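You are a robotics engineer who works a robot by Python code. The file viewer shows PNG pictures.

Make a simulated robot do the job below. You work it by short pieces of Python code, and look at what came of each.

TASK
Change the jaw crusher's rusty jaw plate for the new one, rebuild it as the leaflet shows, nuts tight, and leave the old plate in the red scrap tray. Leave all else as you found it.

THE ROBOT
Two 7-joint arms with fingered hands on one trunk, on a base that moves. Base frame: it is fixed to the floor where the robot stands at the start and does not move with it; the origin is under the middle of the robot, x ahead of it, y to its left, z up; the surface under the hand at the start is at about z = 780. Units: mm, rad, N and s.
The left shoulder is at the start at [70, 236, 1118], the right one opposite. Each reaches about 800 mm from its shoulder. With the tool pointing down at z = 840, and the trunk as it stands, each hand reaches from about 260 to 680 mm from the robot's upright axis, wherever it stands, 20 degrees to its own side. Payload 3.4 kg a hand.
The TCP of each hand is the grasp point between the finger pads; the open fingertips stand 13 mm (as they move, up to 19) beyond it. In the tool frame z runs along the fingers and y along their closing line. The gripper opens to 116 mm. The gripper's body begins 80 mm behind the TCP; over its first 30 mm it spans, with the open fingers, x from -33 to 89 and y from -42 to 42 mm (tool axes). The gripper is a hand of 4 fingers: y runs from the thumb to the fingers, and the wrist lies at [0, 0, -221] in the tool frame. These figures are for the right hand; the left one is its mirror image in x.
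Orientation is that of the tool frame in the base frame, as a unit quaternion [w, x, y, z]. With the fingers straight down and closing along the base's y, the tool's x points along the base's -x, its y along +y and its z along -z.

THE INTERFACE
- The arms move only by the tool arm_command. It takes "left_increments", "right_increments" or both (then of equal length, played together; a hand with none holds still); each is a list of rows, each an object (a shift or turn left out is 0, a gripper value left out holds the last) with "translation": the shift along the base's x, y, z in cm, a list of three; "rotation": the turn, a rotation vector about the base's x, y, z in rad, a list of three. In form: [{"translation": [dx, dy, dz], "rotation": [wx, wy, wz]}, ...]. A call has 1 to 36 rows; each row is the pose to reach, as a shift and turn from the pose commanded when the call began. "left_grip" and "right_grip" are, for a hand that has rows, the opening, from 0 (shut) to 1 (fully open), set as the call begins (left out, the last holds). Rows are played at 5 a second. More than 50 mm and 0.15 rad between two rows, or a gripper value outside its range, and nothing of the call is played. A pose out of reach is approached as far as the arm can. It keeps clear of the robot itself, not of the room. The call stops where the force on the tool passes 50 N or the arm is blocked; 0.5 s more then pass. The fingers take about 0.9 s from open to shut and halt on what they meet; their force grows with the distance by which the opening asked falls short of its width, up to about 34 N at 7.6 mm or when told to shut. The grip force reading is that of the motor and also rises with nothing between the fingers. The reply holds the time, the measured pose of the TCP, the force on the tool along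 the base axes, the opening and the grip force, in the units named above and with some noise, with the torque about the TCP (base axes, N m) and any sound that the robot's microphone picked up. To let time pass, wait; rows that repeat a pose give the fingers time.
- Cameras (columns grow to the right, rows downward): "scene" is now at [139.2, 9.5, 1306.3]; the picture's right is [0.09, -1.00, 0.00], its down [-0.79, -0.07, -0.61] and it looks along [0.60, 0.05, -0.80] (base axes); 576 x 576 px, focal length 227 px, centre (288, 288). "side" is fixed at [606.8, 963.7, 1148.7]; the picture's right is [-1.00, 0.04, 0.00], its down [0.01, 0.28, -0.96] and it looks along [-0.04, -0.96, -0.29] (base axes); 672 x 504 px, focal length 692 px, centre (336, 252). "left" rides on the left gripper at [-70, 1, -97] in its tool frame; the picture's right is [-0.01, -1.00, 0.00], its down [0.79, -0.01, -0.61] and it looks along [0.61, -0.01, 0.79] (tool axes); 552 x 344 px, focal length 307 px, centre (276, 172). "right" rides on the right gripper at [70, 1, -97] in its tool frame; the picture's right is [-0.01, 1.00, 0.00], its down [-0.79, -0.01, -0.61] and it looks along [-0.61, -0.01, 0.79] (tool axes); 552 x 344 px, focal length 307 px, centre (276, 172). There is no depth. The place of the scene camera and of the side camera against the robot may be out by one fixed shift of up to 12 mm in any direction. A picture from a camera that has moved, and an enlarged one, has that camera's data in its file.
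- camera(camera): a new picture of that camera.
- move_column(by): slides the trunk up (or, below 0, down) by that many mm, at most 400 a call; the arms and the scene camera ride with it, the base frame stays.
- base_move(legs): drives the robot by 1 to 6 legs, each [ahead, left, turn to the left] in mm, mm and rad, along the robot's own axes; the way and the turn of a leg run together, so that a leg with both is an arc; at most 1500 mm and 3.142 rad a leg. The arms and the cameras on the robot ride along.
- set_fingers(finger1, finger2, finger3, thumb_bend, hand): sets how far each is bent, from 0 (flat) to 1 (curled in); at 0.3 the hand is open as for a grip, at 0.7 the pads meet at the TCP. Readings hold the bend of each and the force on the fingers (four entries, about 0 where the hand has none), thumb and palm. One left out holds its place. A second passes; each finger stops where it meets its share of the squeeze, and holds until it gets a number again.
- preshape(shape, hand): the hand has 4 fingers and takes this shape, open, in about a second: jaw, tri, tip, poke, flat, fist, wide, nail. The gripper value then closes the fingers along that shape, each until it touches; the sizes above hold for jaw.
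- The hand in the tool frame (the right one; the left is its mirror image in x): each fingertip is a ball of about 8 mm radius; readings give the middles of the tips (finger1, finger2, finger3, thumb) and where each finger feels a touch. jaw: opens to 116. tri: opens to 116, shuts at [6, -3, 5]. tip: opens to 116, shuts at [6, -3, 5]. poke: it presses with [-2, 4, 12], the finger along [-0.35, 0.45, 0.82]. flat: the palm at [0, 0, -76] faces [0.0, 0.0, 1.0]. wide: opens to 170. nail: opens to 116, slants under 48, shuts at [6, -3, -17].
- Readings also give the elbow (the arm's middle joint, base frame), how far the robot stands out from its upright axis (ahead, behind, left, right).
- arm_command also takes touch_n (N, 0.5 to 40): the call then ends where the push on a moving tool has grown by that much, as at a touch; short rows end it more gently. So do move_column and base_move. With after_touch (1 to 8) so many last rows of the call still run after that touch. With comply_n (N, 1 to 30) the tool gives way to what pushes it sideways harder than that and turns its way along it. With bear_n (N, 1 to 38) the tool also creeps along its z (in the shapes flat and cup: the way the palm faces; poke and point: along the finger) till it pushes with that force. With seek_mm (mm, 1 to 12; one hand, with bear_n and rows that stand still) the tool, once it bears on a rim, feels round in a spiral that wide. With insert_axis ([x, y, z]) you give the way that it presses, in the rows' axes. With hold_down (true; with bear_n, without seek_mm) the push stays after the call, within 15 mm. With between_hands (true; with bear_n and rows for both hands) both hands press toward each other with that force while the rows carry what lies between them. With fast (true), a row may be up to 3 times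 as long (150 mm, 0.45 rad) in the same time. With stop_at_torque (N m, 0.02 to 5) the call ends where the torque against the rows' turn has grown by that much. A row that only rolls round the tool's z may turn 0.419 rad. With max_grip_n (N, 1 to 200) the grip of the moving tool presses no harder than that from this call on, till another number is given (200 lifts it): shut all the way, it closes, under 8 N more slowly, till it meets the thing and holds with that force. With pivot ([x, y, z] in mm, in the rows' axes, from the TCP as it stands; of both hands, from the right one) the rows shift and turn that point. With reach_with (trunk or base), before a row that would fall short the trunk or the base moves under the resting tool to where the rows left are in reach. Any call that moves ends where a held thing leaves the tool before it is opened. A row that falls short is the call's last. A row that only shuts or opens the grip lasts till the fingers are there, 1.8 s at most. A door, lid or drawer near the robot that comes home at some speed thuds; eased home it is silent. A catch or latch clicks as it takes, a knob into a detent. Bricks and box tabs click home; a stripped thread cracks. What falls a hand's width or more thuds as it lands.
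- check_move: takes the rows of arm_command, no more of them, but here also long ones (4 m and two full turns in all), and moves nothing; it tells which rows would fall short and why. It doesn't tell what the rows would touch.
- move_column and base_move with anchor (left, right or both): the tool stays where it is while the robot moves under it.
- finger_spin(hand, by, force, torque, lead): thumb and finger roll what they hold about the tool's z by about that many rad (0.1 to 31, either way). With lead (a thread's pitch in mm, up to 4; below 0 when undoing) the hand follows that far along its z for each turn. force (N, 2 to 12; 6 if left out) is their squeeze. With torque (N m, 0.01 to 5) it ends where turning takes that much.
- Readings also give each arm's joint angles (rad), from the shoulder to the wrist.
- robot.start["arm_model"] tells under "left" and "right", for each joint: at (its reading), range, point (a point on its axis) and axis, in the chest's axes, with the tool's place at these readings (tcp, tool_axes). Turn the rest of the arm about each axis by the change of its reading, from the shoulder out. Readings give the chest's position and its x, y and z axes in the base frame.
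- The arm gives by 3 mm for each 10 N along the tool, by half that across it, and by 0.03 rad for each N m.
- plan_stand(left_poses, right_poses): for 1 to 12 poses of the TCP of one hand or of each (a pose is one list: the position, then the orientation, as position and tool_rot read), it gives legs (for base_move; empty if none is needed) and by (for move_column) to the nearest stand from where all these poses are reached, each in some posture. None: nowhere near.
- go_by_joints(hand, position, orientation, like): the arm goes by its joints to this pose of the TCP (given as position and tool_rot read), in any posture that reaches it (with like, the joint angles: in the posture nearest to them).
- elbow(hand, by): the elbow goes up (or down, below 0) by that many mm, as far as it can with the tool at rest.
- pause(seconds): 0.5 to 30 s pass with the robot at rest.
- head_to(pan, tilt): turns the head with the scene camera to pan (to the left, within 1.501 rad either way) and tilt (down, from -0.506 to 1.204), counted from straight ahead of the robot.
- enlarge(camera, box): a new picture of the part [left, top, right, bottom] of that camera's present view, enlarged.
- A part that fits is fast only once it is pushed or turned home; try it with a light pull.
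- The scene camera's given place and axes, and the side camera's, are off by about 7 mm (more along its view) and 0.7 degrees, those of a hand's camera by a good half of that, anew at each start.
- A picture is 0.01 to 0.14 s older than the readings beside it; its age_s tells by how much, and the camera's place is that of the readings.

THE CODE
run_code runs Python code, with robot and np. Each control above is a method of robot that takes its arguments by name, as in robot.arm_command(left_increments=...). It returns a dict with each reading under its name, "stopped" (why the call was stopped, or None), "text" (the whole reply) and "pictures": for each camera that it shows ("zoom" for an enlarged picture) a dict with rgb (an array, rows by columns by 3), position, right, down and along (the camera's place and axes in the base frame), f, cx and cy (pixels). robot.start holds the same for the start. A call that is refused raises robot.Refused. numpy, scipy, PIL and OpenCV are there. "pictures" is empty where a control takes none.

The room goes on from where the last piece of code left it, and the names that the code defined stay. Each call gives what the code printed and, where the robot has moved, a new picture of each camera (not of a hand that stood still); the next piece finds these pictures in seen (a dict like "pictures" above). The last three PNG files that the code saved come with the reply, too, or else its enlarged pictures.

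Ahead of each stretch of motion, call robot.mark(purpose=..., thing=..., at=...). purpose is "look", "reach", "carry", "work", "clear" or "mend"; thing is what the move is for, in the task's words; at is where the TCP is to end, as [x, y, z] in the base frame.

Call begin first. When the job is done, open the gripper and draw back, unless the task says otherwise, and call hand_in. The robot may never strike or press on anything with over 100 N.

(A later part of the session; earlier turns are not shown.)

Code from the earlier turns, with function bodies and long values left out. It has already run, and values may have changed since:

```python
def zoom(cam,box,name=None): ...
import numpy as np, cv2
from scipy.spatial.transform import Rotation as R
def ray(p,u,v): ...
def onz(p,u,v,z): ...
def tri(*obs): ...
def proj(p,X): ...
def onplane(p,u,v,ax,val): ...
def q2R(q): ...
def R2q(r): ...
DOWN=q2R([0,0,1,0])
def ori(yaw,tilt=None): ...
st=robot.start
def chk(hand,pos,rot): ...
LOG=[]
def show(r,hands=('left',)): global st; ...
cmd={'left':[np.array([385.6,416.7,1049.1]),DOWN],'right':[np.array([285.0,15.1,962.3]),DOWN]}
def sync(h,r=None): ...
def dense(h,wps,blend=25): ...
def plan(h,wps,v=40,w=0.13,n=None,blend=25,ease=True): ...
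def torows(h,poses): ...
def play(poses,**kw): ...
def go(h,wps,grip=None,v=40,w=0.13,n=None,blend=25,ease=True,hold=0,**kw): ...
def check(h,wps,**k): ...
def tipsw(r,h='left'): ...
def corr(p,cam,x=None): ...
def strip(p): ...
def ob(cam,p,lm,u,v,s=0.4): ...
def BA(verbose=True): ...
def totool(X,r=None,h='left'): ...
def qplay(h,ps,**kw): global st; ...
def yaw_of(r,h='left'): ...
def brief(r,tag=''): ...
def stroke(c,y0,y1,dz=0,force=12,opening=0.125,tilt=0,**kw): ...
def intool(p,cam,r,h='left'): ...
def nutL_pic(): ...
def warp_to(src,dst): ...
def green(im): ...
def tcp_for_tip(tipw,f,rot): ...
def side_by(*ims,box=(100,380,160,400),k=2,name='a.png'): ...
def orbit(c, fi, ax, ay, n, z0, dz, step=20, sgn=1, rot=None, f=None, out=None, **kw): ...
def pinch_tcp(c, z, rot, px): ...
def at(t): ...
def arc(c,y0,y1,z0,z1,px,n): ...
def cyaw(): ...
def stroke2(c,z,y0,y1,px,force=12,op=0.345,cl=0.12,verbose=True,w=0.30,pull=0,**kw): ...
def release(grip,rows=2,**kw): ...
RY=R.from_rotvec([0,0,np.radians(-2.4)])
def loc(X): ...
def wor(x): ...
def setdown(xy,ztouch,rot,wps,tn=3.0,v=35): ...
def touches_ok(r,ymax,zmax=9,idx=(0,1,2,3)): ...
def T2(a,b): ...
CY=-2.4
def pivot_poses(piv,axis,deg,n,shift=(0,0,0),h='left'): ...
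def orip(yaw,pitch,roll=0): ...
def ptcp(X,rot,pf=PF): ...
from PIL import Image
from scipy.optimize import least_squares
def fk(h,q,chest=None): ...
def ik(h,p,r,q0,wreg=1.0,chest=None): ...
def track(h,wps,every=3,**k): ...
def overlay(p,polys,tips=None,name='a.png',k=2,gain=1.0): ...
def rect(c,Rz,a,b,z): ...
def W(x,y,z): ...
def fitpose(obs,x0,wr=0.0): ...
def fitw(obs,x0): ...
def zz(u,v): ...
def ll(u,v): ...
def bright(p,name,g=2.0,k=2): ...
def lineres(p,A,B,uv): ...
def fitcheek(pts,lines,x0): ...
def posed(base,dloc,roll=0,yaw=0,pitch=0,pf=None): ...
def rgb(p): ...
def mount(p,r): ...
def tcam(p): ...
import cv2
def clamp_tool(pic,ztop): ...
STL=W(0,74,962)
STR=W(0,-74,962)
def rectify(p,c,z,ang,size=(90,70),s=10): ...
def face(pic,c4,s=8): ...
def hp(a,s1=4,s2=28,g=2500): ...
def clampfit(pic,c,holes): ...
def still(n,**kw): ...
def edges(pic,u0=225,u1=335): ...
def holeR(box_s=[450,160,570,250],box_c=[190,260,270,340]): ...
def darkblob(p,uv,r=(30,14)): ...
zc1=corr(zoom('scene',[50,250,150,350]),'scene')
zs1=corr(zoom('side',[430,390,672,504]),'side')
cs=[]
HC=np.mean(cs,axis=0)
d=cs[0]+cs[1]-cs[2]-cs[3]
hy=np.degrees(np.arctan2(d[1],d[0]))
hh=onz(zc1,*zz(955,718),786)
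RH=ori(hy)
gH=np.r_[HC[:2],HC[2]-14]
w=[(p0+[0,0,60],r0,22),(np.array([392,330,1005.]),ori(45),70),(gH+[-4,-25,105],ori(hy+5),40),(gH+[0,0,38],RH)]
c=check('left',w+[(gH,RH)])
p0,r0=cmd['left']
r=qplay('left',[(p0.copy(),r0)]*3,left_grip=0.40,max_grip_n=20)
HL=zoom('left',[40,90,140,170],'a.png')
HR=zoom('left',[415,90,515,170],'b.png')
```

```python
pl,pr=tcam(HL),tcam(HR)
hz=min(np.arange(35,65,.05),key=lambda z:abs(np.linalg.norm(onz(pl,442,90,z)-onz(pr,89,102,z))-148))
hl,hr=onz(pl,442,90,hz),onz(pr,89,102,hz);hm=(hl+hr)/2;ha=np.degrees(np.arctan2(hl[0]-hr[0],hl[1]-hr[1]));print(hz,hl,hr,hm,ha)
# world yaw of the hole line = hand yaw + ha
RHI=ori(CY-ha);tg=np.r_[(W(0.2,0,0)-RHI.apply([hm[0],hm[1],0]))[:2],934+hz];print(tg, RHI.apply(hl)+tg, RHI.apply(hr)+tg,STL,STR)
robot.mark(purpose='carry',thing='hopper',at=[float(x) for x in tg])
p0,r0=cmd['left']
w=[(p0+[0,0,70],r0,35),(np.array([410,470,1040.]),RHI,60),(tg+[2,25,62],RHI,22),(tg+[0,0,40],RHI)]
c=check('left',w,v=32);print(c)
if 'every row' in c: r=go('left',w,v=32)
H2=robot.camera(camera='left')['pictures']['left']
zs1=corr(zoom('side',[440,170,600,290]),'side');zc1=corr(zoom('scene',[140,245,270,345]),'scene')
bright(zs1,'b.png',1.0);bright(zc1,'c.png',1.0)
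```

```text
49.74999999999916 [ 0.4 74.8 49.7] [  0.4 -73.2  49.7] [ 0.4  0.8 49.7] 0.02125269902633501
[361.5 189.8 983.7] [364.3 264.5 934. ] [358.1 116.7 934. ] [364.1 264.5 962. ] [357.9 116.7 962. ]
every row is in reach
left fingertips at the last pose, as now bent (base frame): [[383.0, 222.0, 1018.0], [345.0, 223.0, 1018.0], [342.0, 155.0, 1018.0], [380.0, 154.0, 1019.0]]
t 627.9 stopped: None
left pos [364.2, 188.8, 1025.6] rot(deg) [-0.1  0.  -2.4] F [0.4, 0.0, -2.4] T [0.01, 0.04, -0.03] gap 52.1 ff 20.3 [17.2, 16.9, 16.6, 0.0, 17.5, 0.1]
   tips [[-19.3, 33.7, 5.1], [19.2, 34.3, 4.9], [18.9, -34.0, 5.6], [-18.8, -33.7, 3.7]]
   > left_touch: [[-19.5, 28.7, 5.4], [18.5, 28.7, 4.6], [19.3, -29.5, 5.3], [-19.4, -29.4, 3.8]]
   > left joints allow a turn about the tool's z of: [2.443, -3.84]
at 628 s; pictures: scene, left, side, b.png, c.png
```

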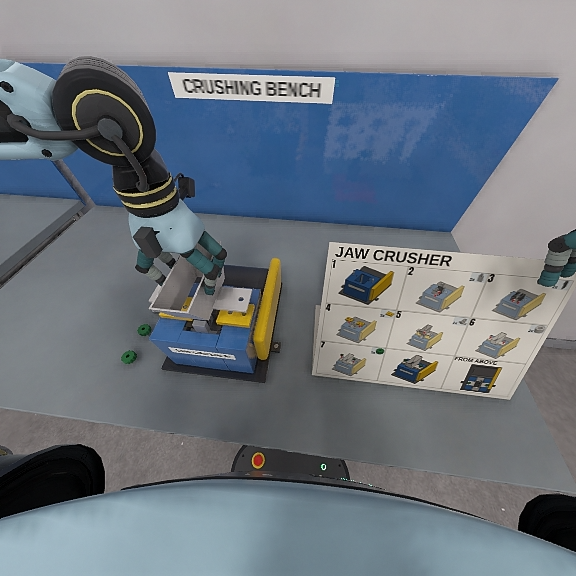

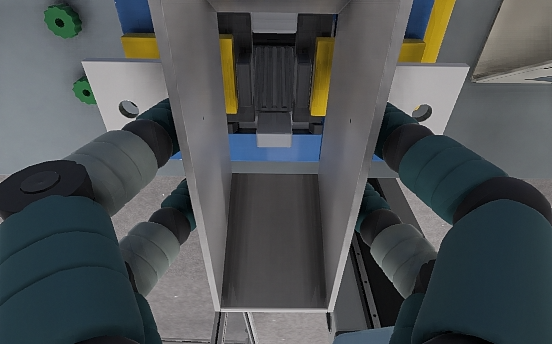

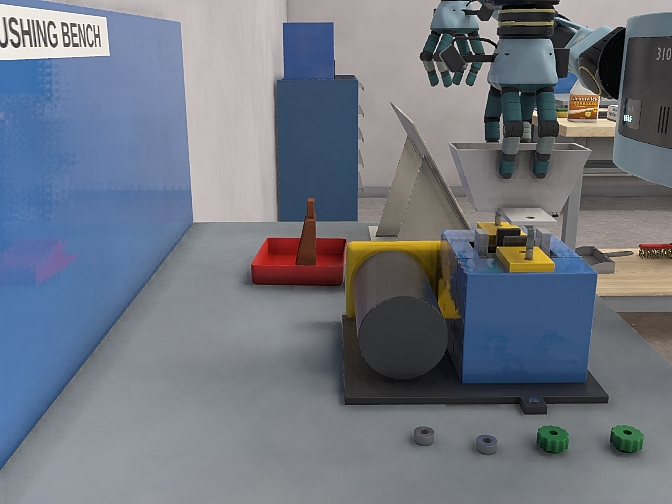

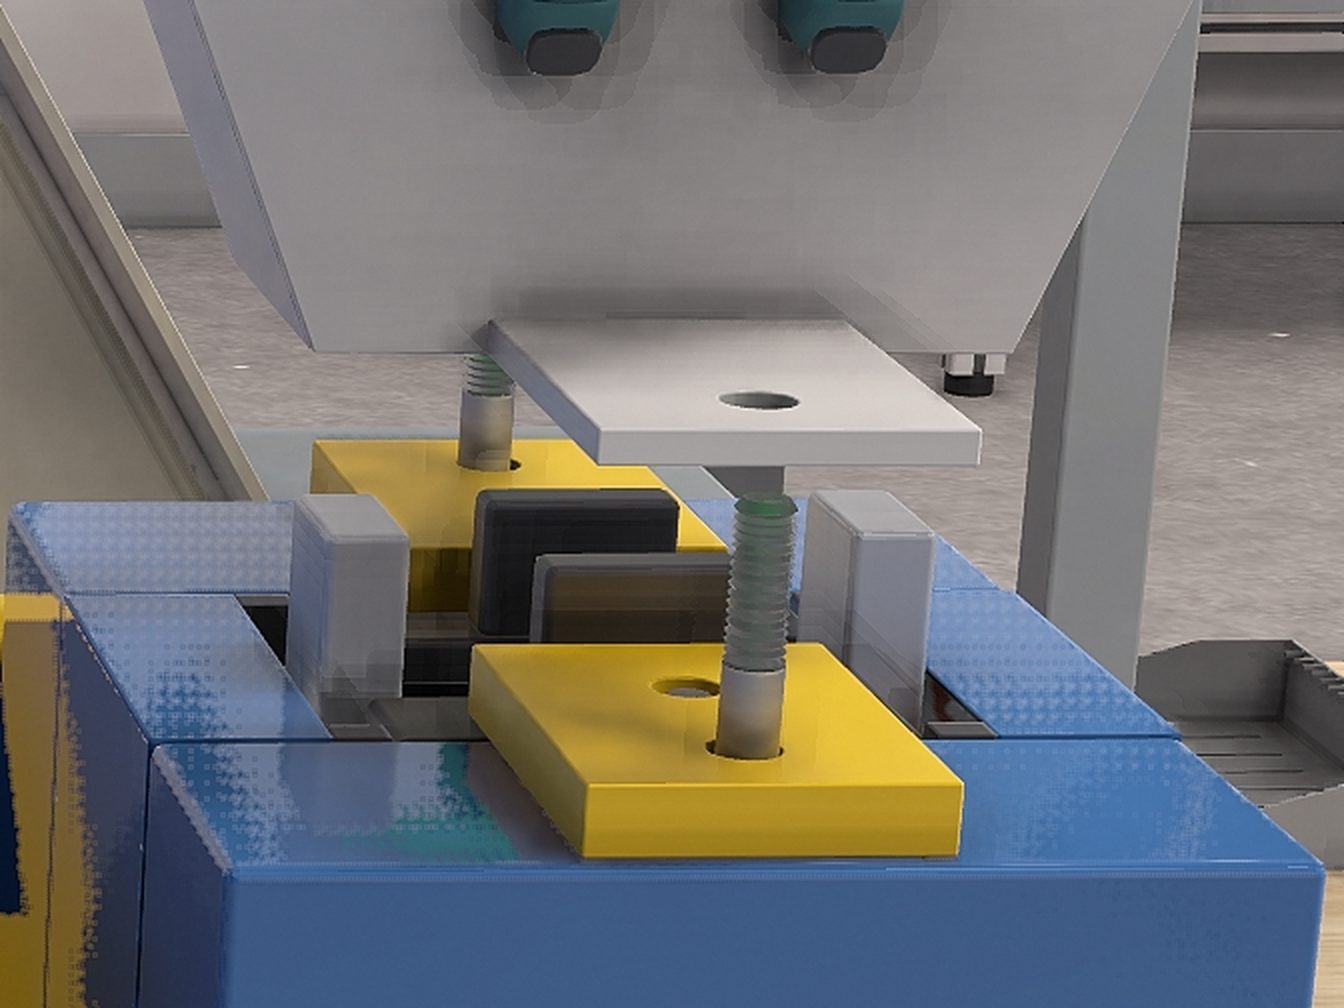

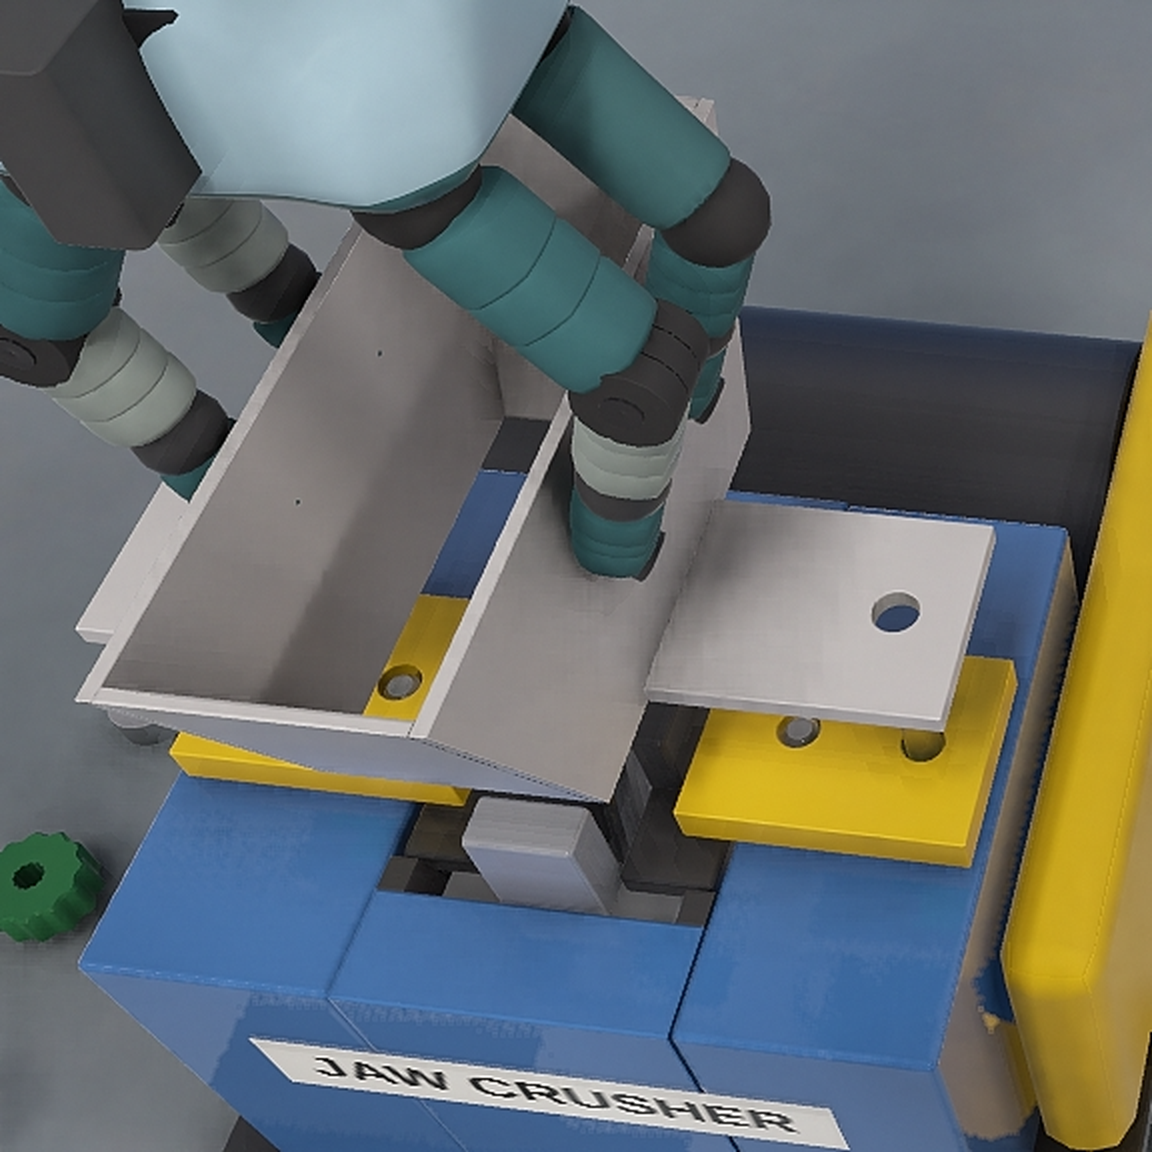

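```python
def hopfit(obsf):
    def f(x):
        Rr=R.from_rotvec(x[3:6]);return np.concatenate([proj(p,wor(x[:3]+Rr.apply(m)))-uv for p,m,uv in obsf(*x[6:])]+[0.5*(x[6:]-[24,87,50])])
    s=least_squares(f,np.array([0,0,975,0,0,0,24,87,50.]));return s.x,f(s.x)
ob=lambda fx,fy,bx:[(zs1,(0,74,0),zz(758,400)),(zs1,(fx,fy,0),zz(599,431)),(zs1,(-fx,fy,0),zz(980,428)),(zs1,(bx,28.8,-5),zz(313,351)),(zs1,(-bx,28.8,-5),zz(1012,354)),
  (zc1,(0,-74,0),zz(896,612)),(zc1,(fx,-fy,0),zz(994,526)),(zc1,(-fx,-fy,0),zz(943,719)),(zc1,(-fx,fy,0),zz(77,629)),(zc1,(-74.6,28.8,63.5),zz(77,701)),(zc1,(-74.6,-28.8,63.5),zz(428,737)),(zc1,(74.6,-28.8,63.5),zz(714,100))]
x,res=hopfit(ob);print(x[:3],np.degrees(x[3:6]),x[6:],res)
Rr=R.from_rotvec(x[3:6]);print('holes',x[:3]+Rr.apply([0,74,0]),x[:3]+Rr.apply([0,-74,0]))
print('stud L',loc(onplane(zs1,*zz(765,500),1,264.5)),'reading',loc(st['left_position']),'cmd',loc(cmd['left'][0]), st['robot x, y, heading'])
```

```text
[  2.1  -1.1 975.2] [-0.3  0.  -0.1] [23.6 88.8 46.9] [-0.3 -0.2  0.  -1.   0.2  0.1  0.   1.8  0.2 -0.4  0.9 -1.1  0.7 -1.1 -0.5 -1.1 -0.1 -0.6 -0.1  0.5 -1.1  1.   0.8  1.5 -0.2  0.9 -1.6]
holes [  2.2  72.9 974.8] [  2.1 -75.1 975.6]
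stud L [  0.5  74.  961.9] reading [   3.3   -1.7 1025.6] cmd [   0.6   -0.8 1023.7] [-1.5, 0.0, 0.003]
at 628 s; pictures: none, as the robot has not moved
```

```python
def track_pt(ref,new,uv,r=22,s=60):
    u,v=map(int,uv);a=cv2.cvtColor(ref['rgb'],cv2.COLOR_RGB2GRAY).astype('float32');b=cv2.cvtColor(new['rgb'],cv2.COLOR_RGB2GRAY).astype('float32')
    ry=r if np.isscalar(r) else r[1];rx=r if np.isscalar(r) else r[0]
    T=a[v-ry:v+ry+1,u-rx:u+rx+1];v0=max(0,v-ry-s);u0=max(0,u-rx-s);M=cv2.matchTemplate(b[v0:v+ry+s+1,u0:u+rx+s+1],T,cv2.TM_CCOEFF_NORMED)
    j,i=np.unravel_index(M.argmax(),M.shape);sub=lambda m,c,p:0.5*(m-p)/(m-2*c+p)
    di=sub(*M[j,i-1:i+2]) if 0<i<M.shape[1]-1 else 0;dj=sub(*M[j-1:j+2,i]) if 0<j<M.shape[0]-1 else 0
    return np.array([u0+i+di+rx+uv[0]-u,v0+j+dj+ry+uv[1]-v]),M.max()
HS0,HC0=zs1,zc1
def hopnow():
    zs=corr(zoom('side',[440,170,600,290]),'side');zc=corr(zoom('scene',[140,245,270,345]),'scene')
    a,ma=track_pt(HS0,zs,zz(758,400),(26,7));b,mb=track_pt(HC0,zc,zz(896,612),16)
    def f(t): return np.r_[proj(zs,wor(t+[0,74,-0.4]))-a,proj(zc,wor(t+[0,-74,0.4]))-b]
    s=least_squares(f,[0,0,970.]);print('hopper',s.x,f(s.x),round(ma,2),round(mb,2));bright(zs,'b.png',1.0,1);bright(zc,'c.png',1.0,1);return s.x
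hopnow()
p0,r0=cmd['left'];a=p0+RY.apply([-1.8,1.1,-5])
r=go('left',[(a,r0)],n=2)
hx=hopnow()
```

```text
hopper [  2.1  -0.9 975.1] [ 0.6  0.3  0.5 -0.9] 1.0 1.0
t 628.6 stopped: None
left pos [362.2, 190.4, 1018.6] rot(deg) [ 0.   0.  -2.4] F [0.3, 0.1, -2.6] T [-0.03, 0.0, -0.02] gap 52.1 ff 19.7 [17.2, 16.8, 16.6, 0.1, 17.4, 0.1]
   tips [[-19.3, 33.7, 5.1], [19.2, 34.3, 4.9], [18.9, -34.0, 5.6], [-18.8, -33.7, 3.7]]
   > left_touch: [[-18.4, 29.6, 4.7], [18.8, 29.1, 4.5], [19.3, -29.4, 4.8], [-18.6, -29.0, 4.6]]
   > left joints allow a turn about the tool's z of: [2.443, -3.84]
hopper [  0.4  -0.2 968.7] [ 0.6  0.4  0.5 -1.1] 0.95 0.96
at 629 s; pictures: scene, left, side, b.png, c.png
```

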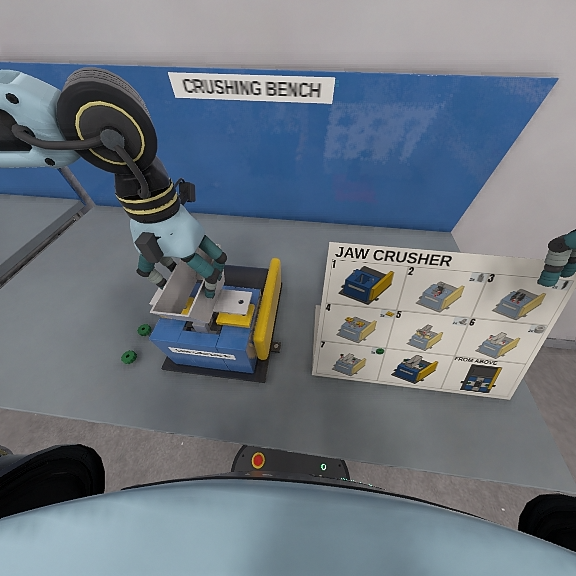

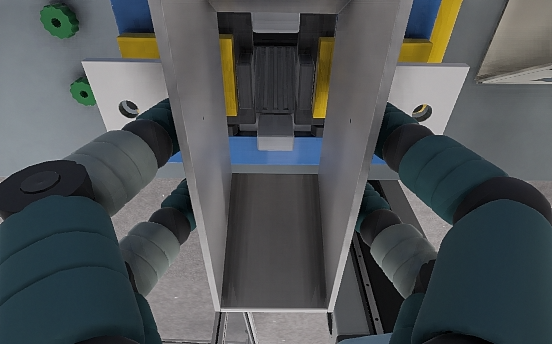

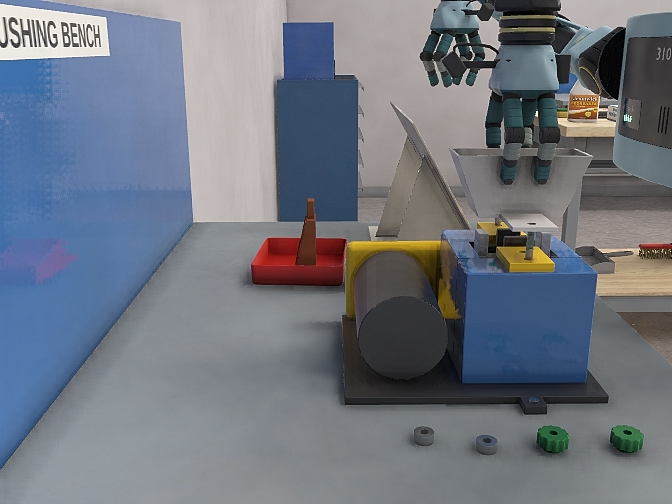

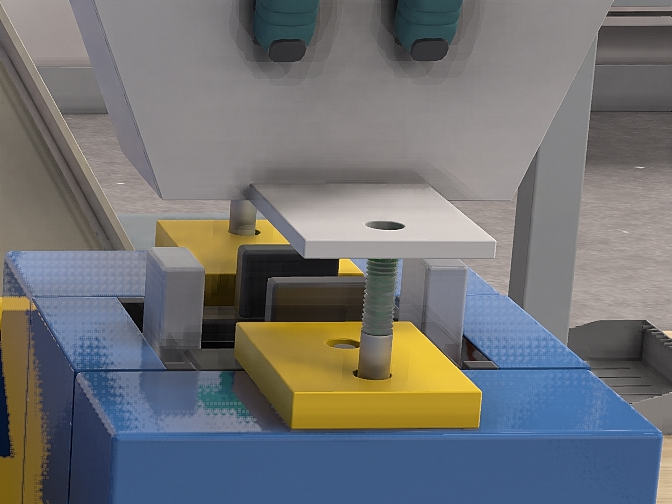

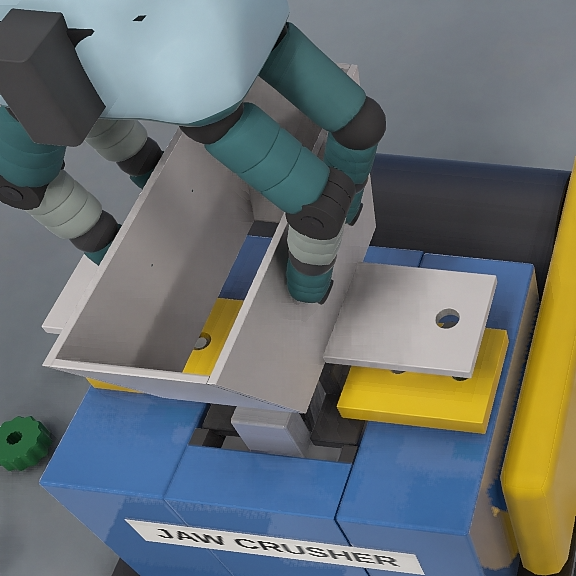

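```python
p0,r0=cmd['left']
ps=[(p0+[0,0,-d],r0) for d in(2,5,9,13,17,20.5,23.5,26.5,29.5,32,34.5,37,39)]
r=play({'left':ps},touch_n=4.5)
zs1=corr(zoom('side',[460,200,600,290]),'side');zc1=corr(zoom('scene',[200,280,270,345]),'scene');bright(zs1,'b.png',1.0,1);bright(zc1,'c.png',1.0,1)
Image.fromarray(np.hstack([zoom('left',[95,85,175,145])['rgb'],zoom('left',[380,85,460,145])['rgb']])).save('a.png')
```

```text
t 631.0 stopped: stopped in row 9 (left hand): the force on the tool changed by as much as was asked; the commanded pose now lies on the row's line, as far along as the tool got
left pos [362.2, 188.5, 994.9] rot(deg) [ 0.   0.  -2.4] F [0.3, 0.0, -1.8] T [0.01, 0.01, 0.01] gap 52.1 ff 20.8 [16.7, 16.8, 17.0, 0.1, 15.9, 0.1]
   tips [[-19.3, 33.7, 5.1], [19.2, 34.3, 4.9], [18.9, -34.0, 5.6], [-18.8, -33.7, 3.7]]
   > left_touch: [[-19.0, 29.5, 5.0], [18.6, 29.3, 5.0], [19.0, -29.0, 4.6], [-19.1, -29.2, 3.8]]
   > left joints allow a turn about the tool's z of: [2.443, -3.665]
   > stopped in row 9 (left hand): the force on the tool changed by as much as was asked; the commanded pose now lies on the row's line, as far along as the tool got
at 631 s; pictures: scene, left, side, b.png, c.png, a.png
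```

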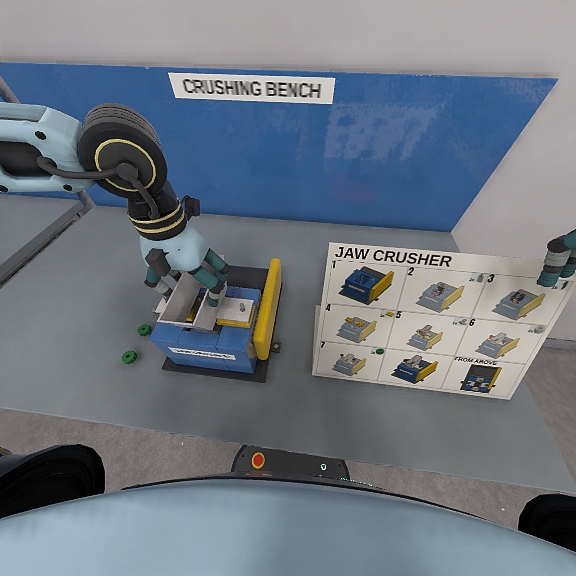

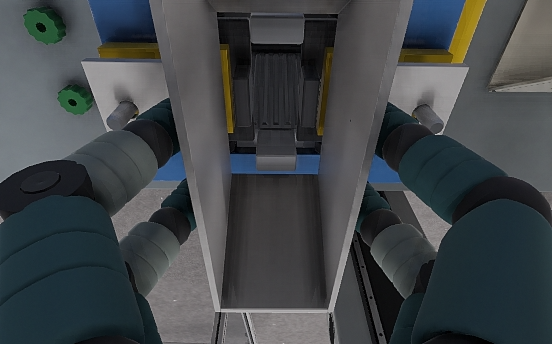

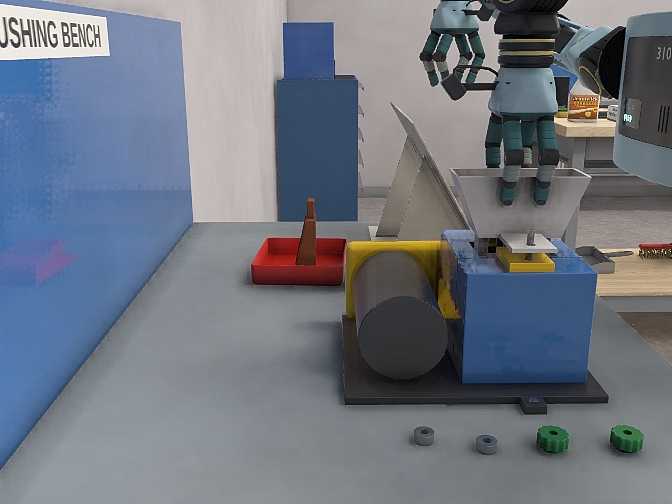

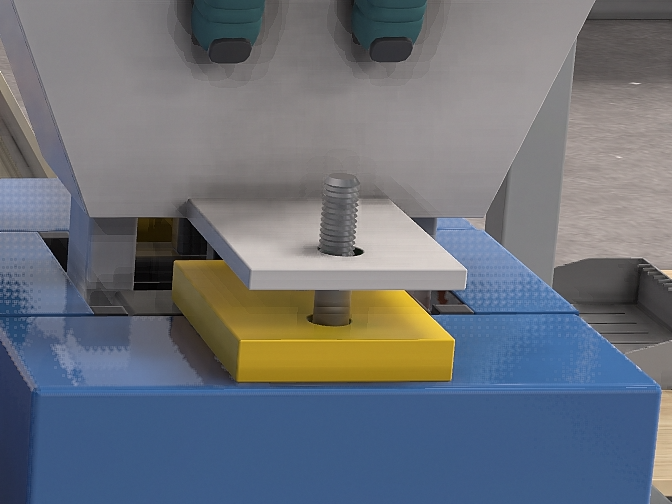

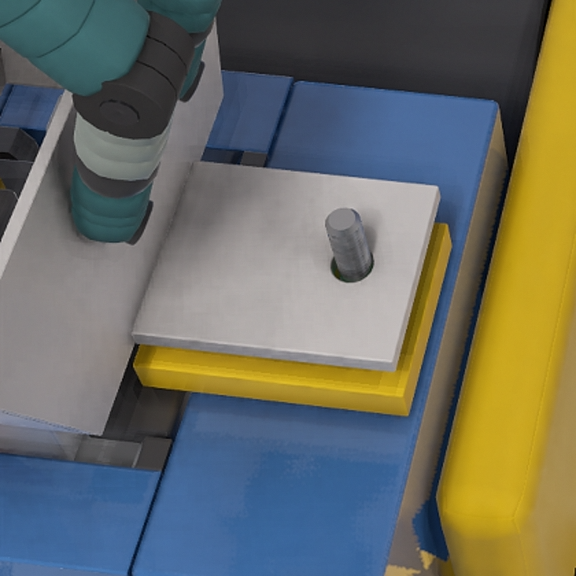

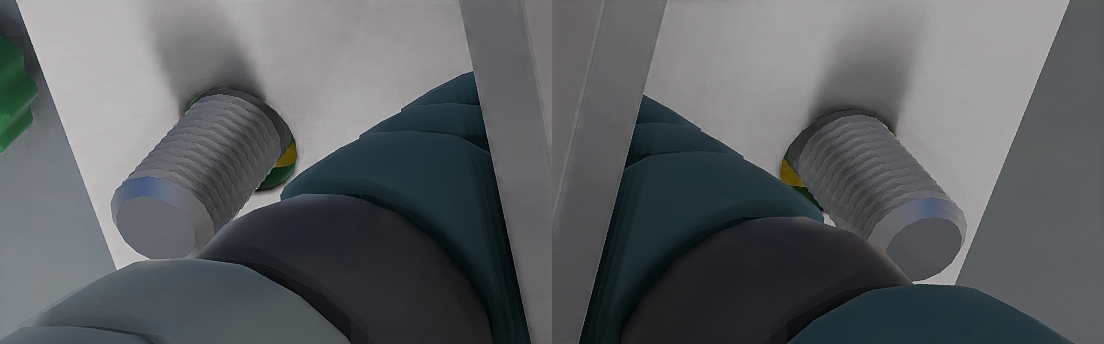

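```python
p0,r0=cmd['left'];a=p0+RY.apply([0.8,0.3,0])
ps=[(a+[0,0,0.8],r0),(a+[0,0,0.2],r0)]+[(a+[0,0,-d],r0) for d in(2,4.5,7,9.5,12,14,16)]
r=play({'left':ps},touch_n=5)
zs1=corr(zoom('side',[460,200,600,290]),'side');zc1=corr(zoom('scene',[200,280,270,345]),'scene');bright(zs1,'b.png',1.0,1);bright(zc1,'c.png',1.0,1)
```

```text
t 632.6 stopped: stopped in row 6 (left hand): the force on the tool changed by as much as was asked; the commanded pose now lies on the row's line, as far along as the tool got
left pos [361.7, 189.6, 994.1] rot(deg) [-0.6  0.  -2.5] F [0.5, 0.5, -1.1] T [-0.1, 0.0, 0.0] gap 52.1 ff 20.0 [17.0, 17.3, 18.2, 0.0, 16.0, 0.1]
   tips [[-19.3, 33.7, 5.1], [19.2, 34.3, 4.9], [18.9, -34.0, 5.6], [-18.8, -33.7, 3.7]]
   > left_touch: [[-19.2, 28.3, 4.9], [19.2, 29.3, 5.7], [19.0, -28.5, 4.8], [-19.2, -29.2, 4.4]]
   > left joints allow a turn about the tool's z of: [2.443, -3.665]
   > stopped in row 6 (left hand): the force on the tool changed by as much as was asked; the commanded pose now lies on the row's line, as far along as the tool got
at 633 s; pictures: scene, side, b.png, c.png
```

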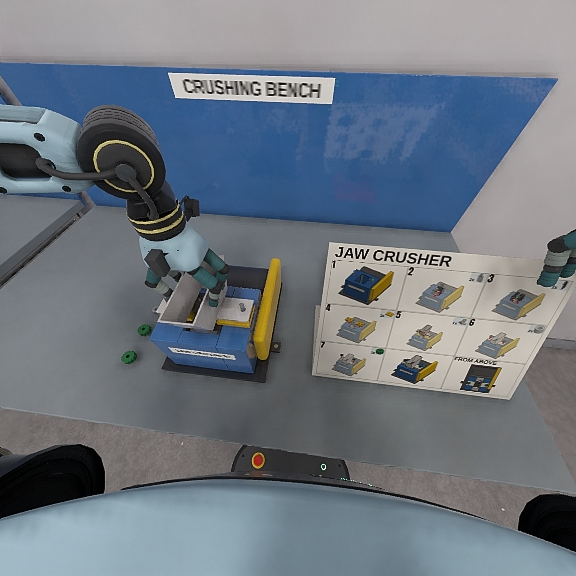

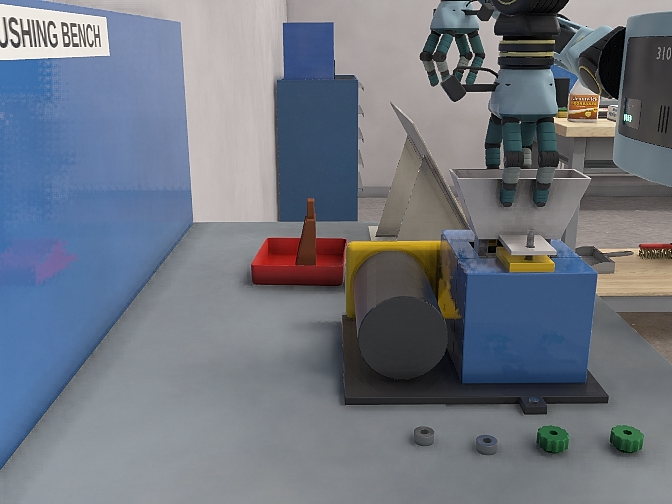

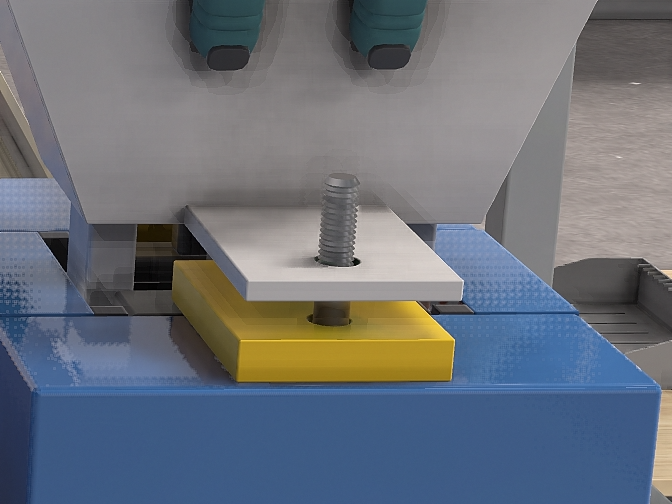

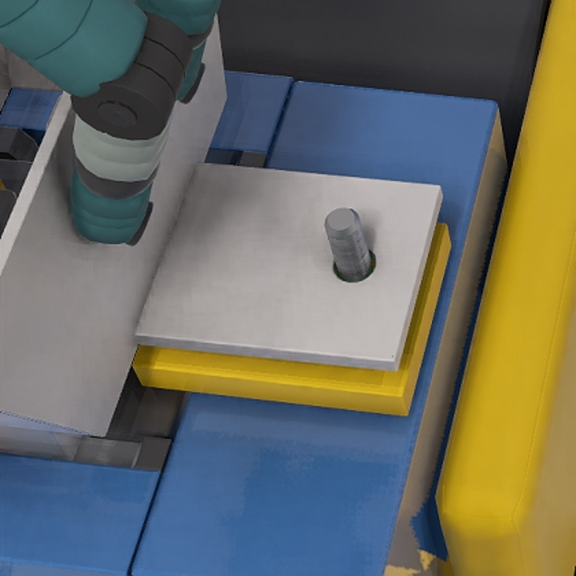

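```python
zc1=corr(zoom('scene',[228,297,258,327]),'scene');bright(zc1,'c.png',1.3,2)
Image.fromarray(np.hstack([zoom('left',[95,85,175,145])['rgb'],zoom('left',[380,85,460,145])['rgb']])).save('a.png')
zs1=corr(zoom('side',[500,220,560,265]),'side');bright(zs1,'b.png',1.0,1)
```

```text
at 633 s; pictures: c.png, a.png, b.png
```

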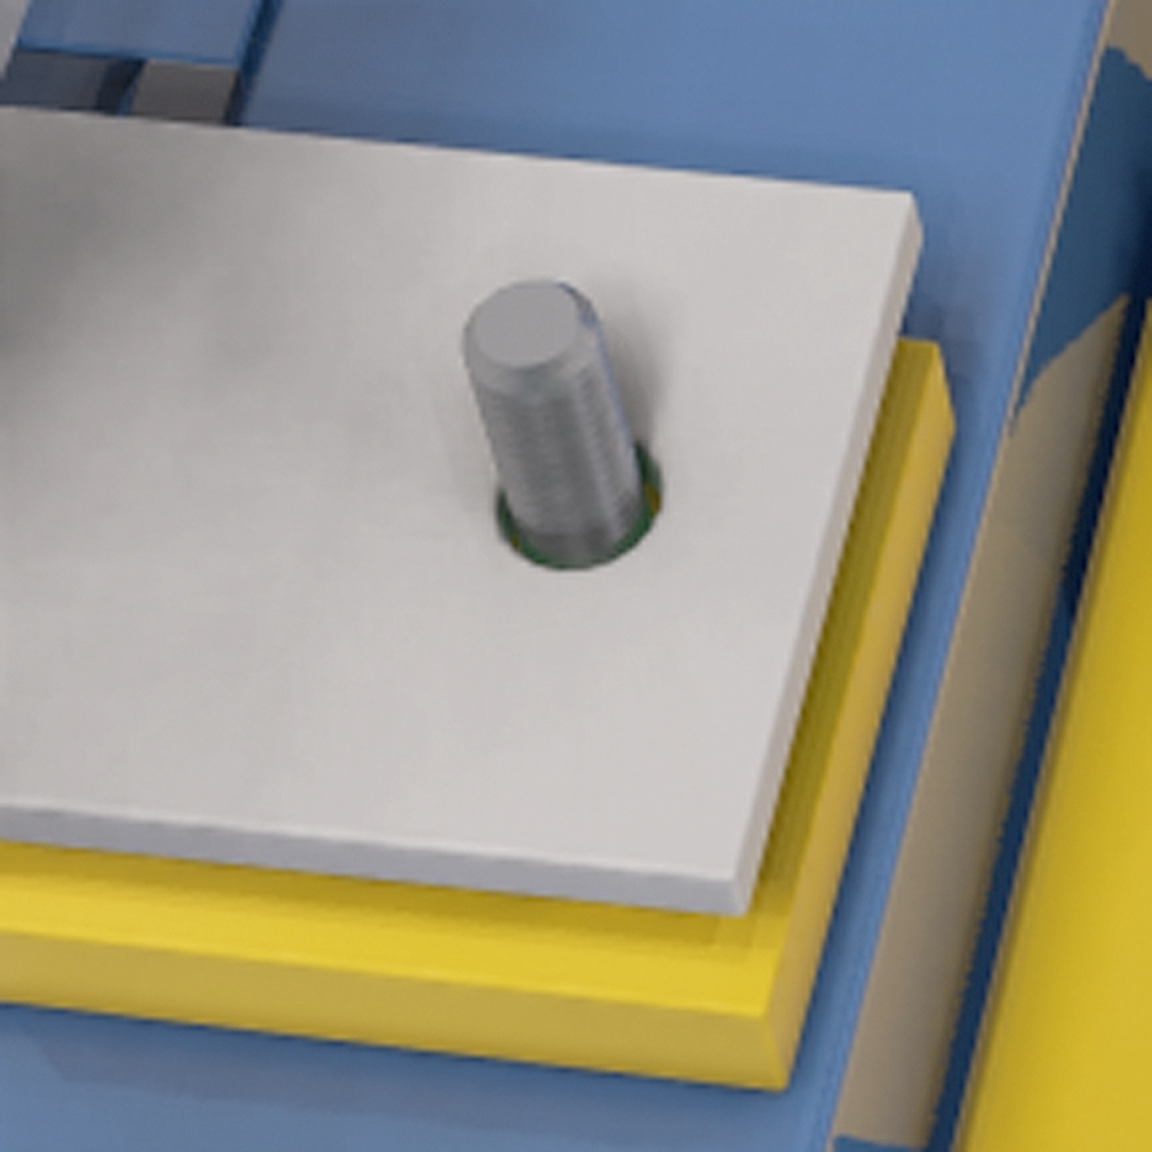

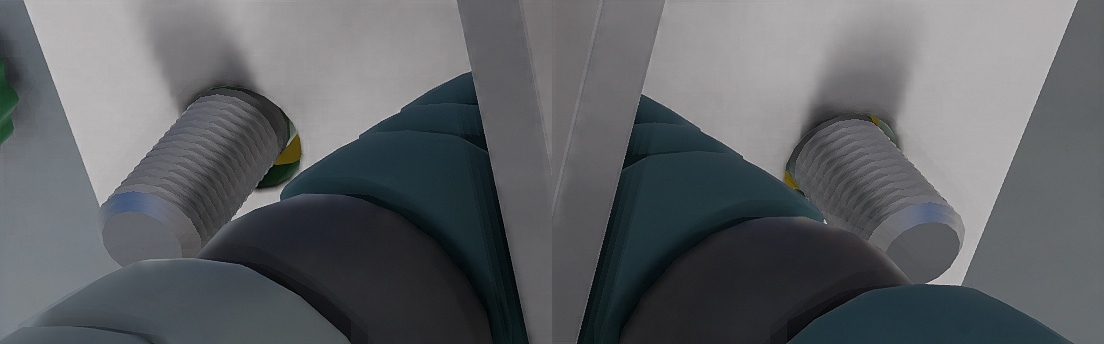

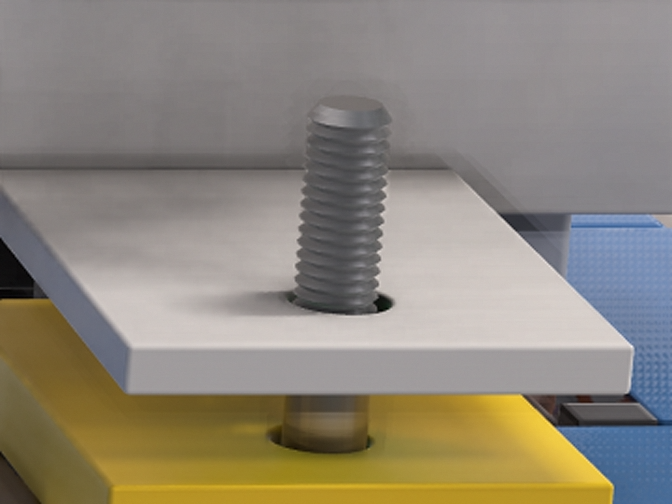

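```python
p0,r0=cmd['left'];a=p0+RY.apply([0.3,0.9,0])
ps=[(a+[0,0,1.0],r0),(a+[0,0,0.4],r0)]+[(a+[0,0,-d],r0) for d in(1.2,3,5.5,8,10.5,12.5,14.5)]
r=play({'left':ps},touch_n=6)
zs1=corr(zoom('side',[460,200,600,290]),'side');zc1=corr(zoom('scene',[200,280,270,345]),'scene');bright(zs1,'b.png',1.0,1);bright(zc1,'c.png',1.0,1)
```

```text
t 635.0 stopped: stopped in row 9 (left hand): the force on the tool changed by as much as was asked; the commanded pose now lies on the row's line, as far along as the tool got
left pos [361.7, 189.6, 984.0] rot(deg) [ 0.1  0.2 -2.5] F [-0.2, -0.6, -0.9] T [0.03, -0.02, -0.01] gap 52.1 ff 20.4 [16.8, 17.1, 18.4, 0.0, 16.1, 0.0]
   tips [[-19.3, 33.7, 5.1], [19.2, 34.3, 4.9], [18.9, -34.0, 5.6], [-18.8, -33.7, 3.7]]
   > left_touch: [[-19.2, 28.8, 4.8], [19.2, 29.3, 5.5], [18.7, -29.5, 5.0], [-19.0, -29.5, 4.2]]
   > left joints allow a turn about the tool's z of: [2.443, -3.665]
   > stopped in row 9 (left hand): the force on the tool changed by as much as was asked; the commanded pose now lies on the row's line, as far along as the tool got
at 635 s; pictures: scene, left, side, b.png, c.png
```

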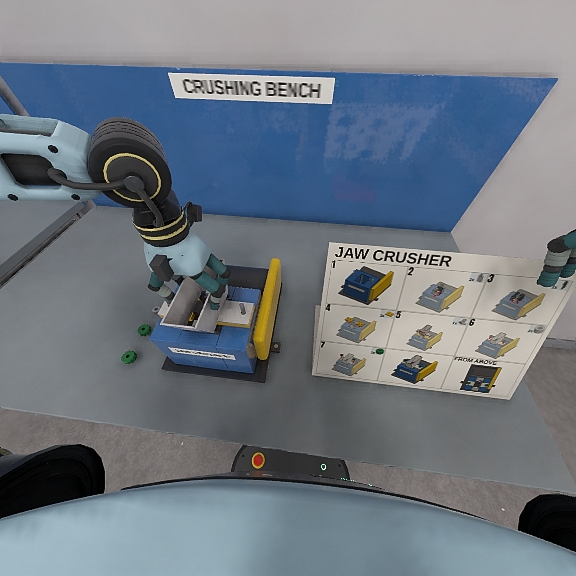

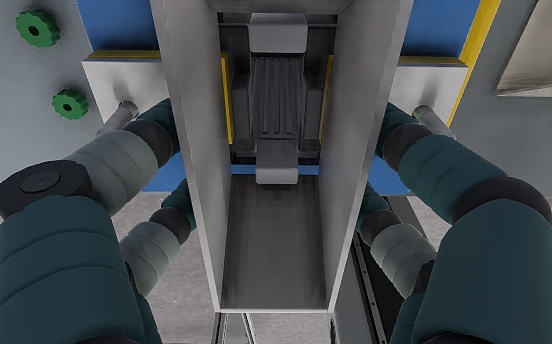

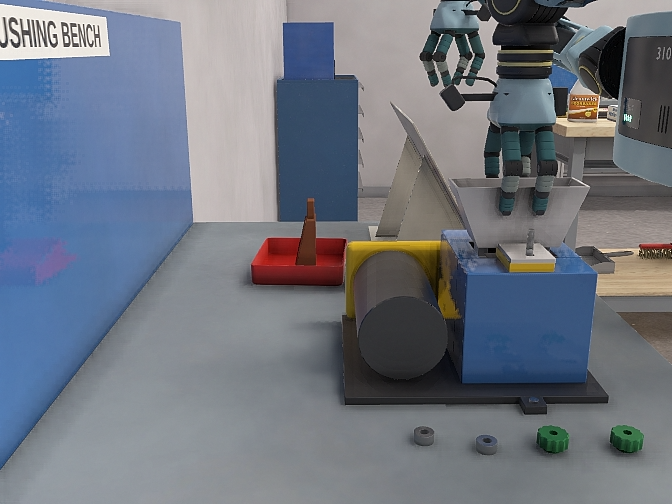

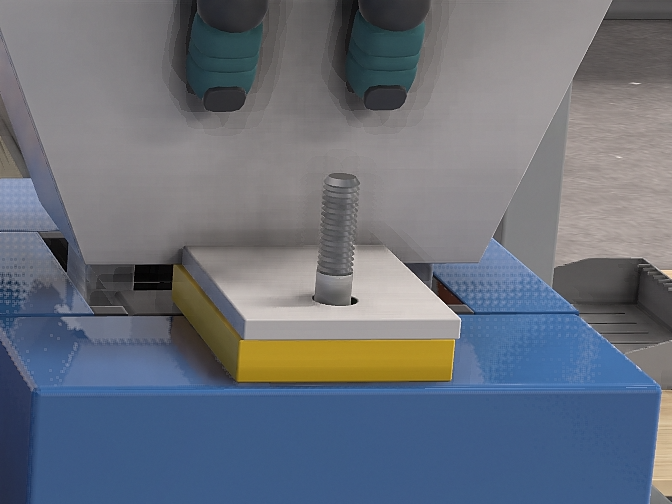

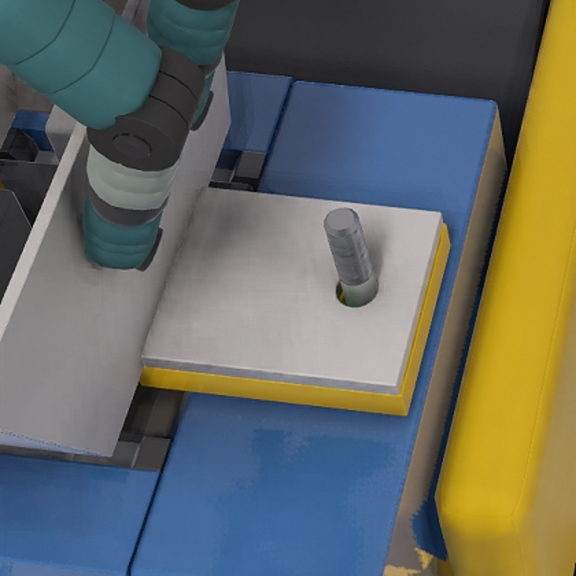

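```python
robot.mark(purpose='clear',thing='hopper',at=[365,200,1040])
r=show(robot.preshape(shape='nail',hand='left'))
zs1=corr(zoom('side',[405,410,505,470]),'side');bright(zs1,'a.png',1.0,2)
for l in LOG:
    if 296<l['time']<337: print(l['time'],l['left_position'],l['left_contact_force'],l['left_finger_gap'],l['left_finger forces'],l.get('left_touch'))
```

```text
t 635.9 stopped: None
left pos [361.6, 190.1, 983.0] rot(deg) [ 0.1  0.1 -2.5] F [0.4, -0.3, 0.3] T [-0.03, 0.0, -0.03] gap 114.9 ff 0.0 [0.0, 0.0, 0.0, 0.1, 0.1, 0.0]
   tips [[-19.7, 60.7, 5.8], [19.4, 61.2, 5.2], [18.9, -63.7, 6.2], [-19.3, -65.0, 4.2]]
296.3 [372.3, 376.8, 812.9] [-0.6, 0.0, 0.1] 21.4 [8.8, 0.1, 0.0, 0.1, 8.8, 0.1] [[-18.7, 13.9, 4.1], None, None, [-18.8, -14.2, 4.1]]
298.5 [372.1, 375.8, 797.0] [0.6, 0.1, 0.8] 21.5 [10.1, 0.0, 0.0, 0.0, 10.1, 0.0] [[-18.7, 13.0, 4.4], None, None, [-18.5, -13.9, 3.9]]
300.2 [370.7, 376.0, 797.3] [0.1, 0.7, 0.4] 43.0 [0.0, 0.0, 0.1, 0.0, 0.0, 0.1] None
303.0 [365.2, 282.6, 957.4] [0.2, -0.2, 0.3] 42.8 [0.1, 0.1, 0.1, 0.0, 0.1, 0.0] None
304.8 [364.5, 283.7, 948.6] [-0.1, 0.2, -0.2] 29.3 [0.0, 0.0, 0.0, 0.0, 0.1, 0.0] None
306.0 [364.4, 282.8, 949.9] [0.1, 0.5, 0.6] 14.6 [0.1, 0.7, 0.8, 0.0, 0.0, 0.0] [None, [19.1, 8.9, 4.2], [20.6, -10.8, 5.3], None]
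306.0 [364.4, 282.8, 949.9] [0.1, 0.5, 0.6] 14.6 [0.1, 0.7, 0.8, 0.0, 0.0, 0.0] [None, [19.1, 8.9, 4.2], [20.6, -10.8, 5.3], None]
308.2 [365.1, 283.7, 982.5] [-0.7, -0.1, 0.1] 12.7 [0.0, 5.7, 5.8, 0.1, 0.0, 0.0] [None, [21.5, 9.1, 4.6], [20.9, -11.2, 3.9], None]
310.7 [435.5, 414.9, 804.8] [-1.0, -0.4, -0.6] 12.6 [0.0, 5.3, 5.2, 0.0, 0.0, 0.0] [None, [21.1, 8.9, 3.8], [21.1, -10.0, 4.0], None]
312.5 [435.6, 414.5, 793.1] [0.0, 1.2, 0.7] 12.6 [0.1, 5.7, 5.6, 0.1, 0.0, 0.0] [None, [21.3, 8.3, 4.5], [21.5, -10.1, 4.1], None]
314.1 [435.5, 414.5, 793.4] [0.0, -0.1, 1.0] 31.7 [0.1, 0.0, 0.5, 0.0, 0.1, 0.0] [None, None, [17.7, -25.8, 14.5], None]
318.7 [356.1, 98.1, 957.2] [0.0, -1.0, 0.4] 31.9 [0.1, 0.0, 0.0, 0.0, 0.0, 0.1] None
320.5 [359.0, 97.9, 947.2] [0.4, 0.2, 2.2] 32.0 [1.1, 0.0, 0.1, 0.0, 1.0, 0.0] [[-19.2, 24.3, 11.6], None, None, [-18.5, -23.2, 11.4]]
321.8 [359.4, 99.8, 948.1] [-0.9, -1.5, 1.6] 26.7 [7.6, 0.0, 0.0, 0.0, 6.2, 0.1] [[-19.7, 24.3, 12.3], None, None, [-17.5, -22.5, 12.7]]
321.8 [359.4, 99.8, 948.1] [-0.9, -1.5, 1.6] 26.7 [7.6, 0.0, 0.0, 0.0, 6.2, 0.1] [[-19.7, 24.3, 12.3], None, None, [-17.5, -22.5, 12.7]]
323.8 [358.8, 98.1, 975.0] [0.2, 0.6, -0.2] 14.1 [0.0, 0.1, 0.0, 0.1, 0.0, 0.0] None
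326.2 [359.2, 98.5, 960.5] [-0.6, 0.5, 1.5] 25.8 [1.5, 0.1, 0.1, 0.1, 0.6, 0.1] [[-14.3, 23.4, 13.9], None, None, [-13.6, -23.0, 13.8]]
327.8 [357.8, 97.5, 960.2] [0.2, 0.7, 1.0] 13.8 [4.9, 0.0, 0.0, 0.0, 3.6, 0.1] [[-17.6, 10.8, 6.6], None, None, [-16.6, -10.0, 5.2]]
327.8 [357.8, 97.5, 960.2] [0.2, 0.7, 1.0] 13.8 [4.9, 0.0, 0.0, 0.0, 3.6, 0.1] [[-17.6, 10.8, 6.6], None, None, [-16.6, -10.0, 5.2]]
329.3 [357.7, 97.3, 984.3] [-0.6, 0.0, -0.7] 14.3 [3.8, 0.0, 0.0, 0.1, 3.5, 0.0] [[-18.0, 9.9, 5.3], None, None, [-17.1, -10.7, 3.7]]
333.2 [491.0, 375.4, 805.4] [-0.3, -0.1, -0.1] 10.3 [0.0, 0.0, 0.0, 0.1, 0.0, 0.0] None
335.1 [491.8, 376.9, 793.7] [-0.2, 0.5, 0.4] 10.4 [0.0, 0.0, 0.1, 0.0, 0.1, 0.0] None
336.7 [491.3, 375.2, 829.2] [0.3, 0.6, 0.4] 10.4 [0.0, 0.0, 0.0, 0.0, 0.1, 0.0] None
at 636 s; pictures: scene, left, side, a.png
```

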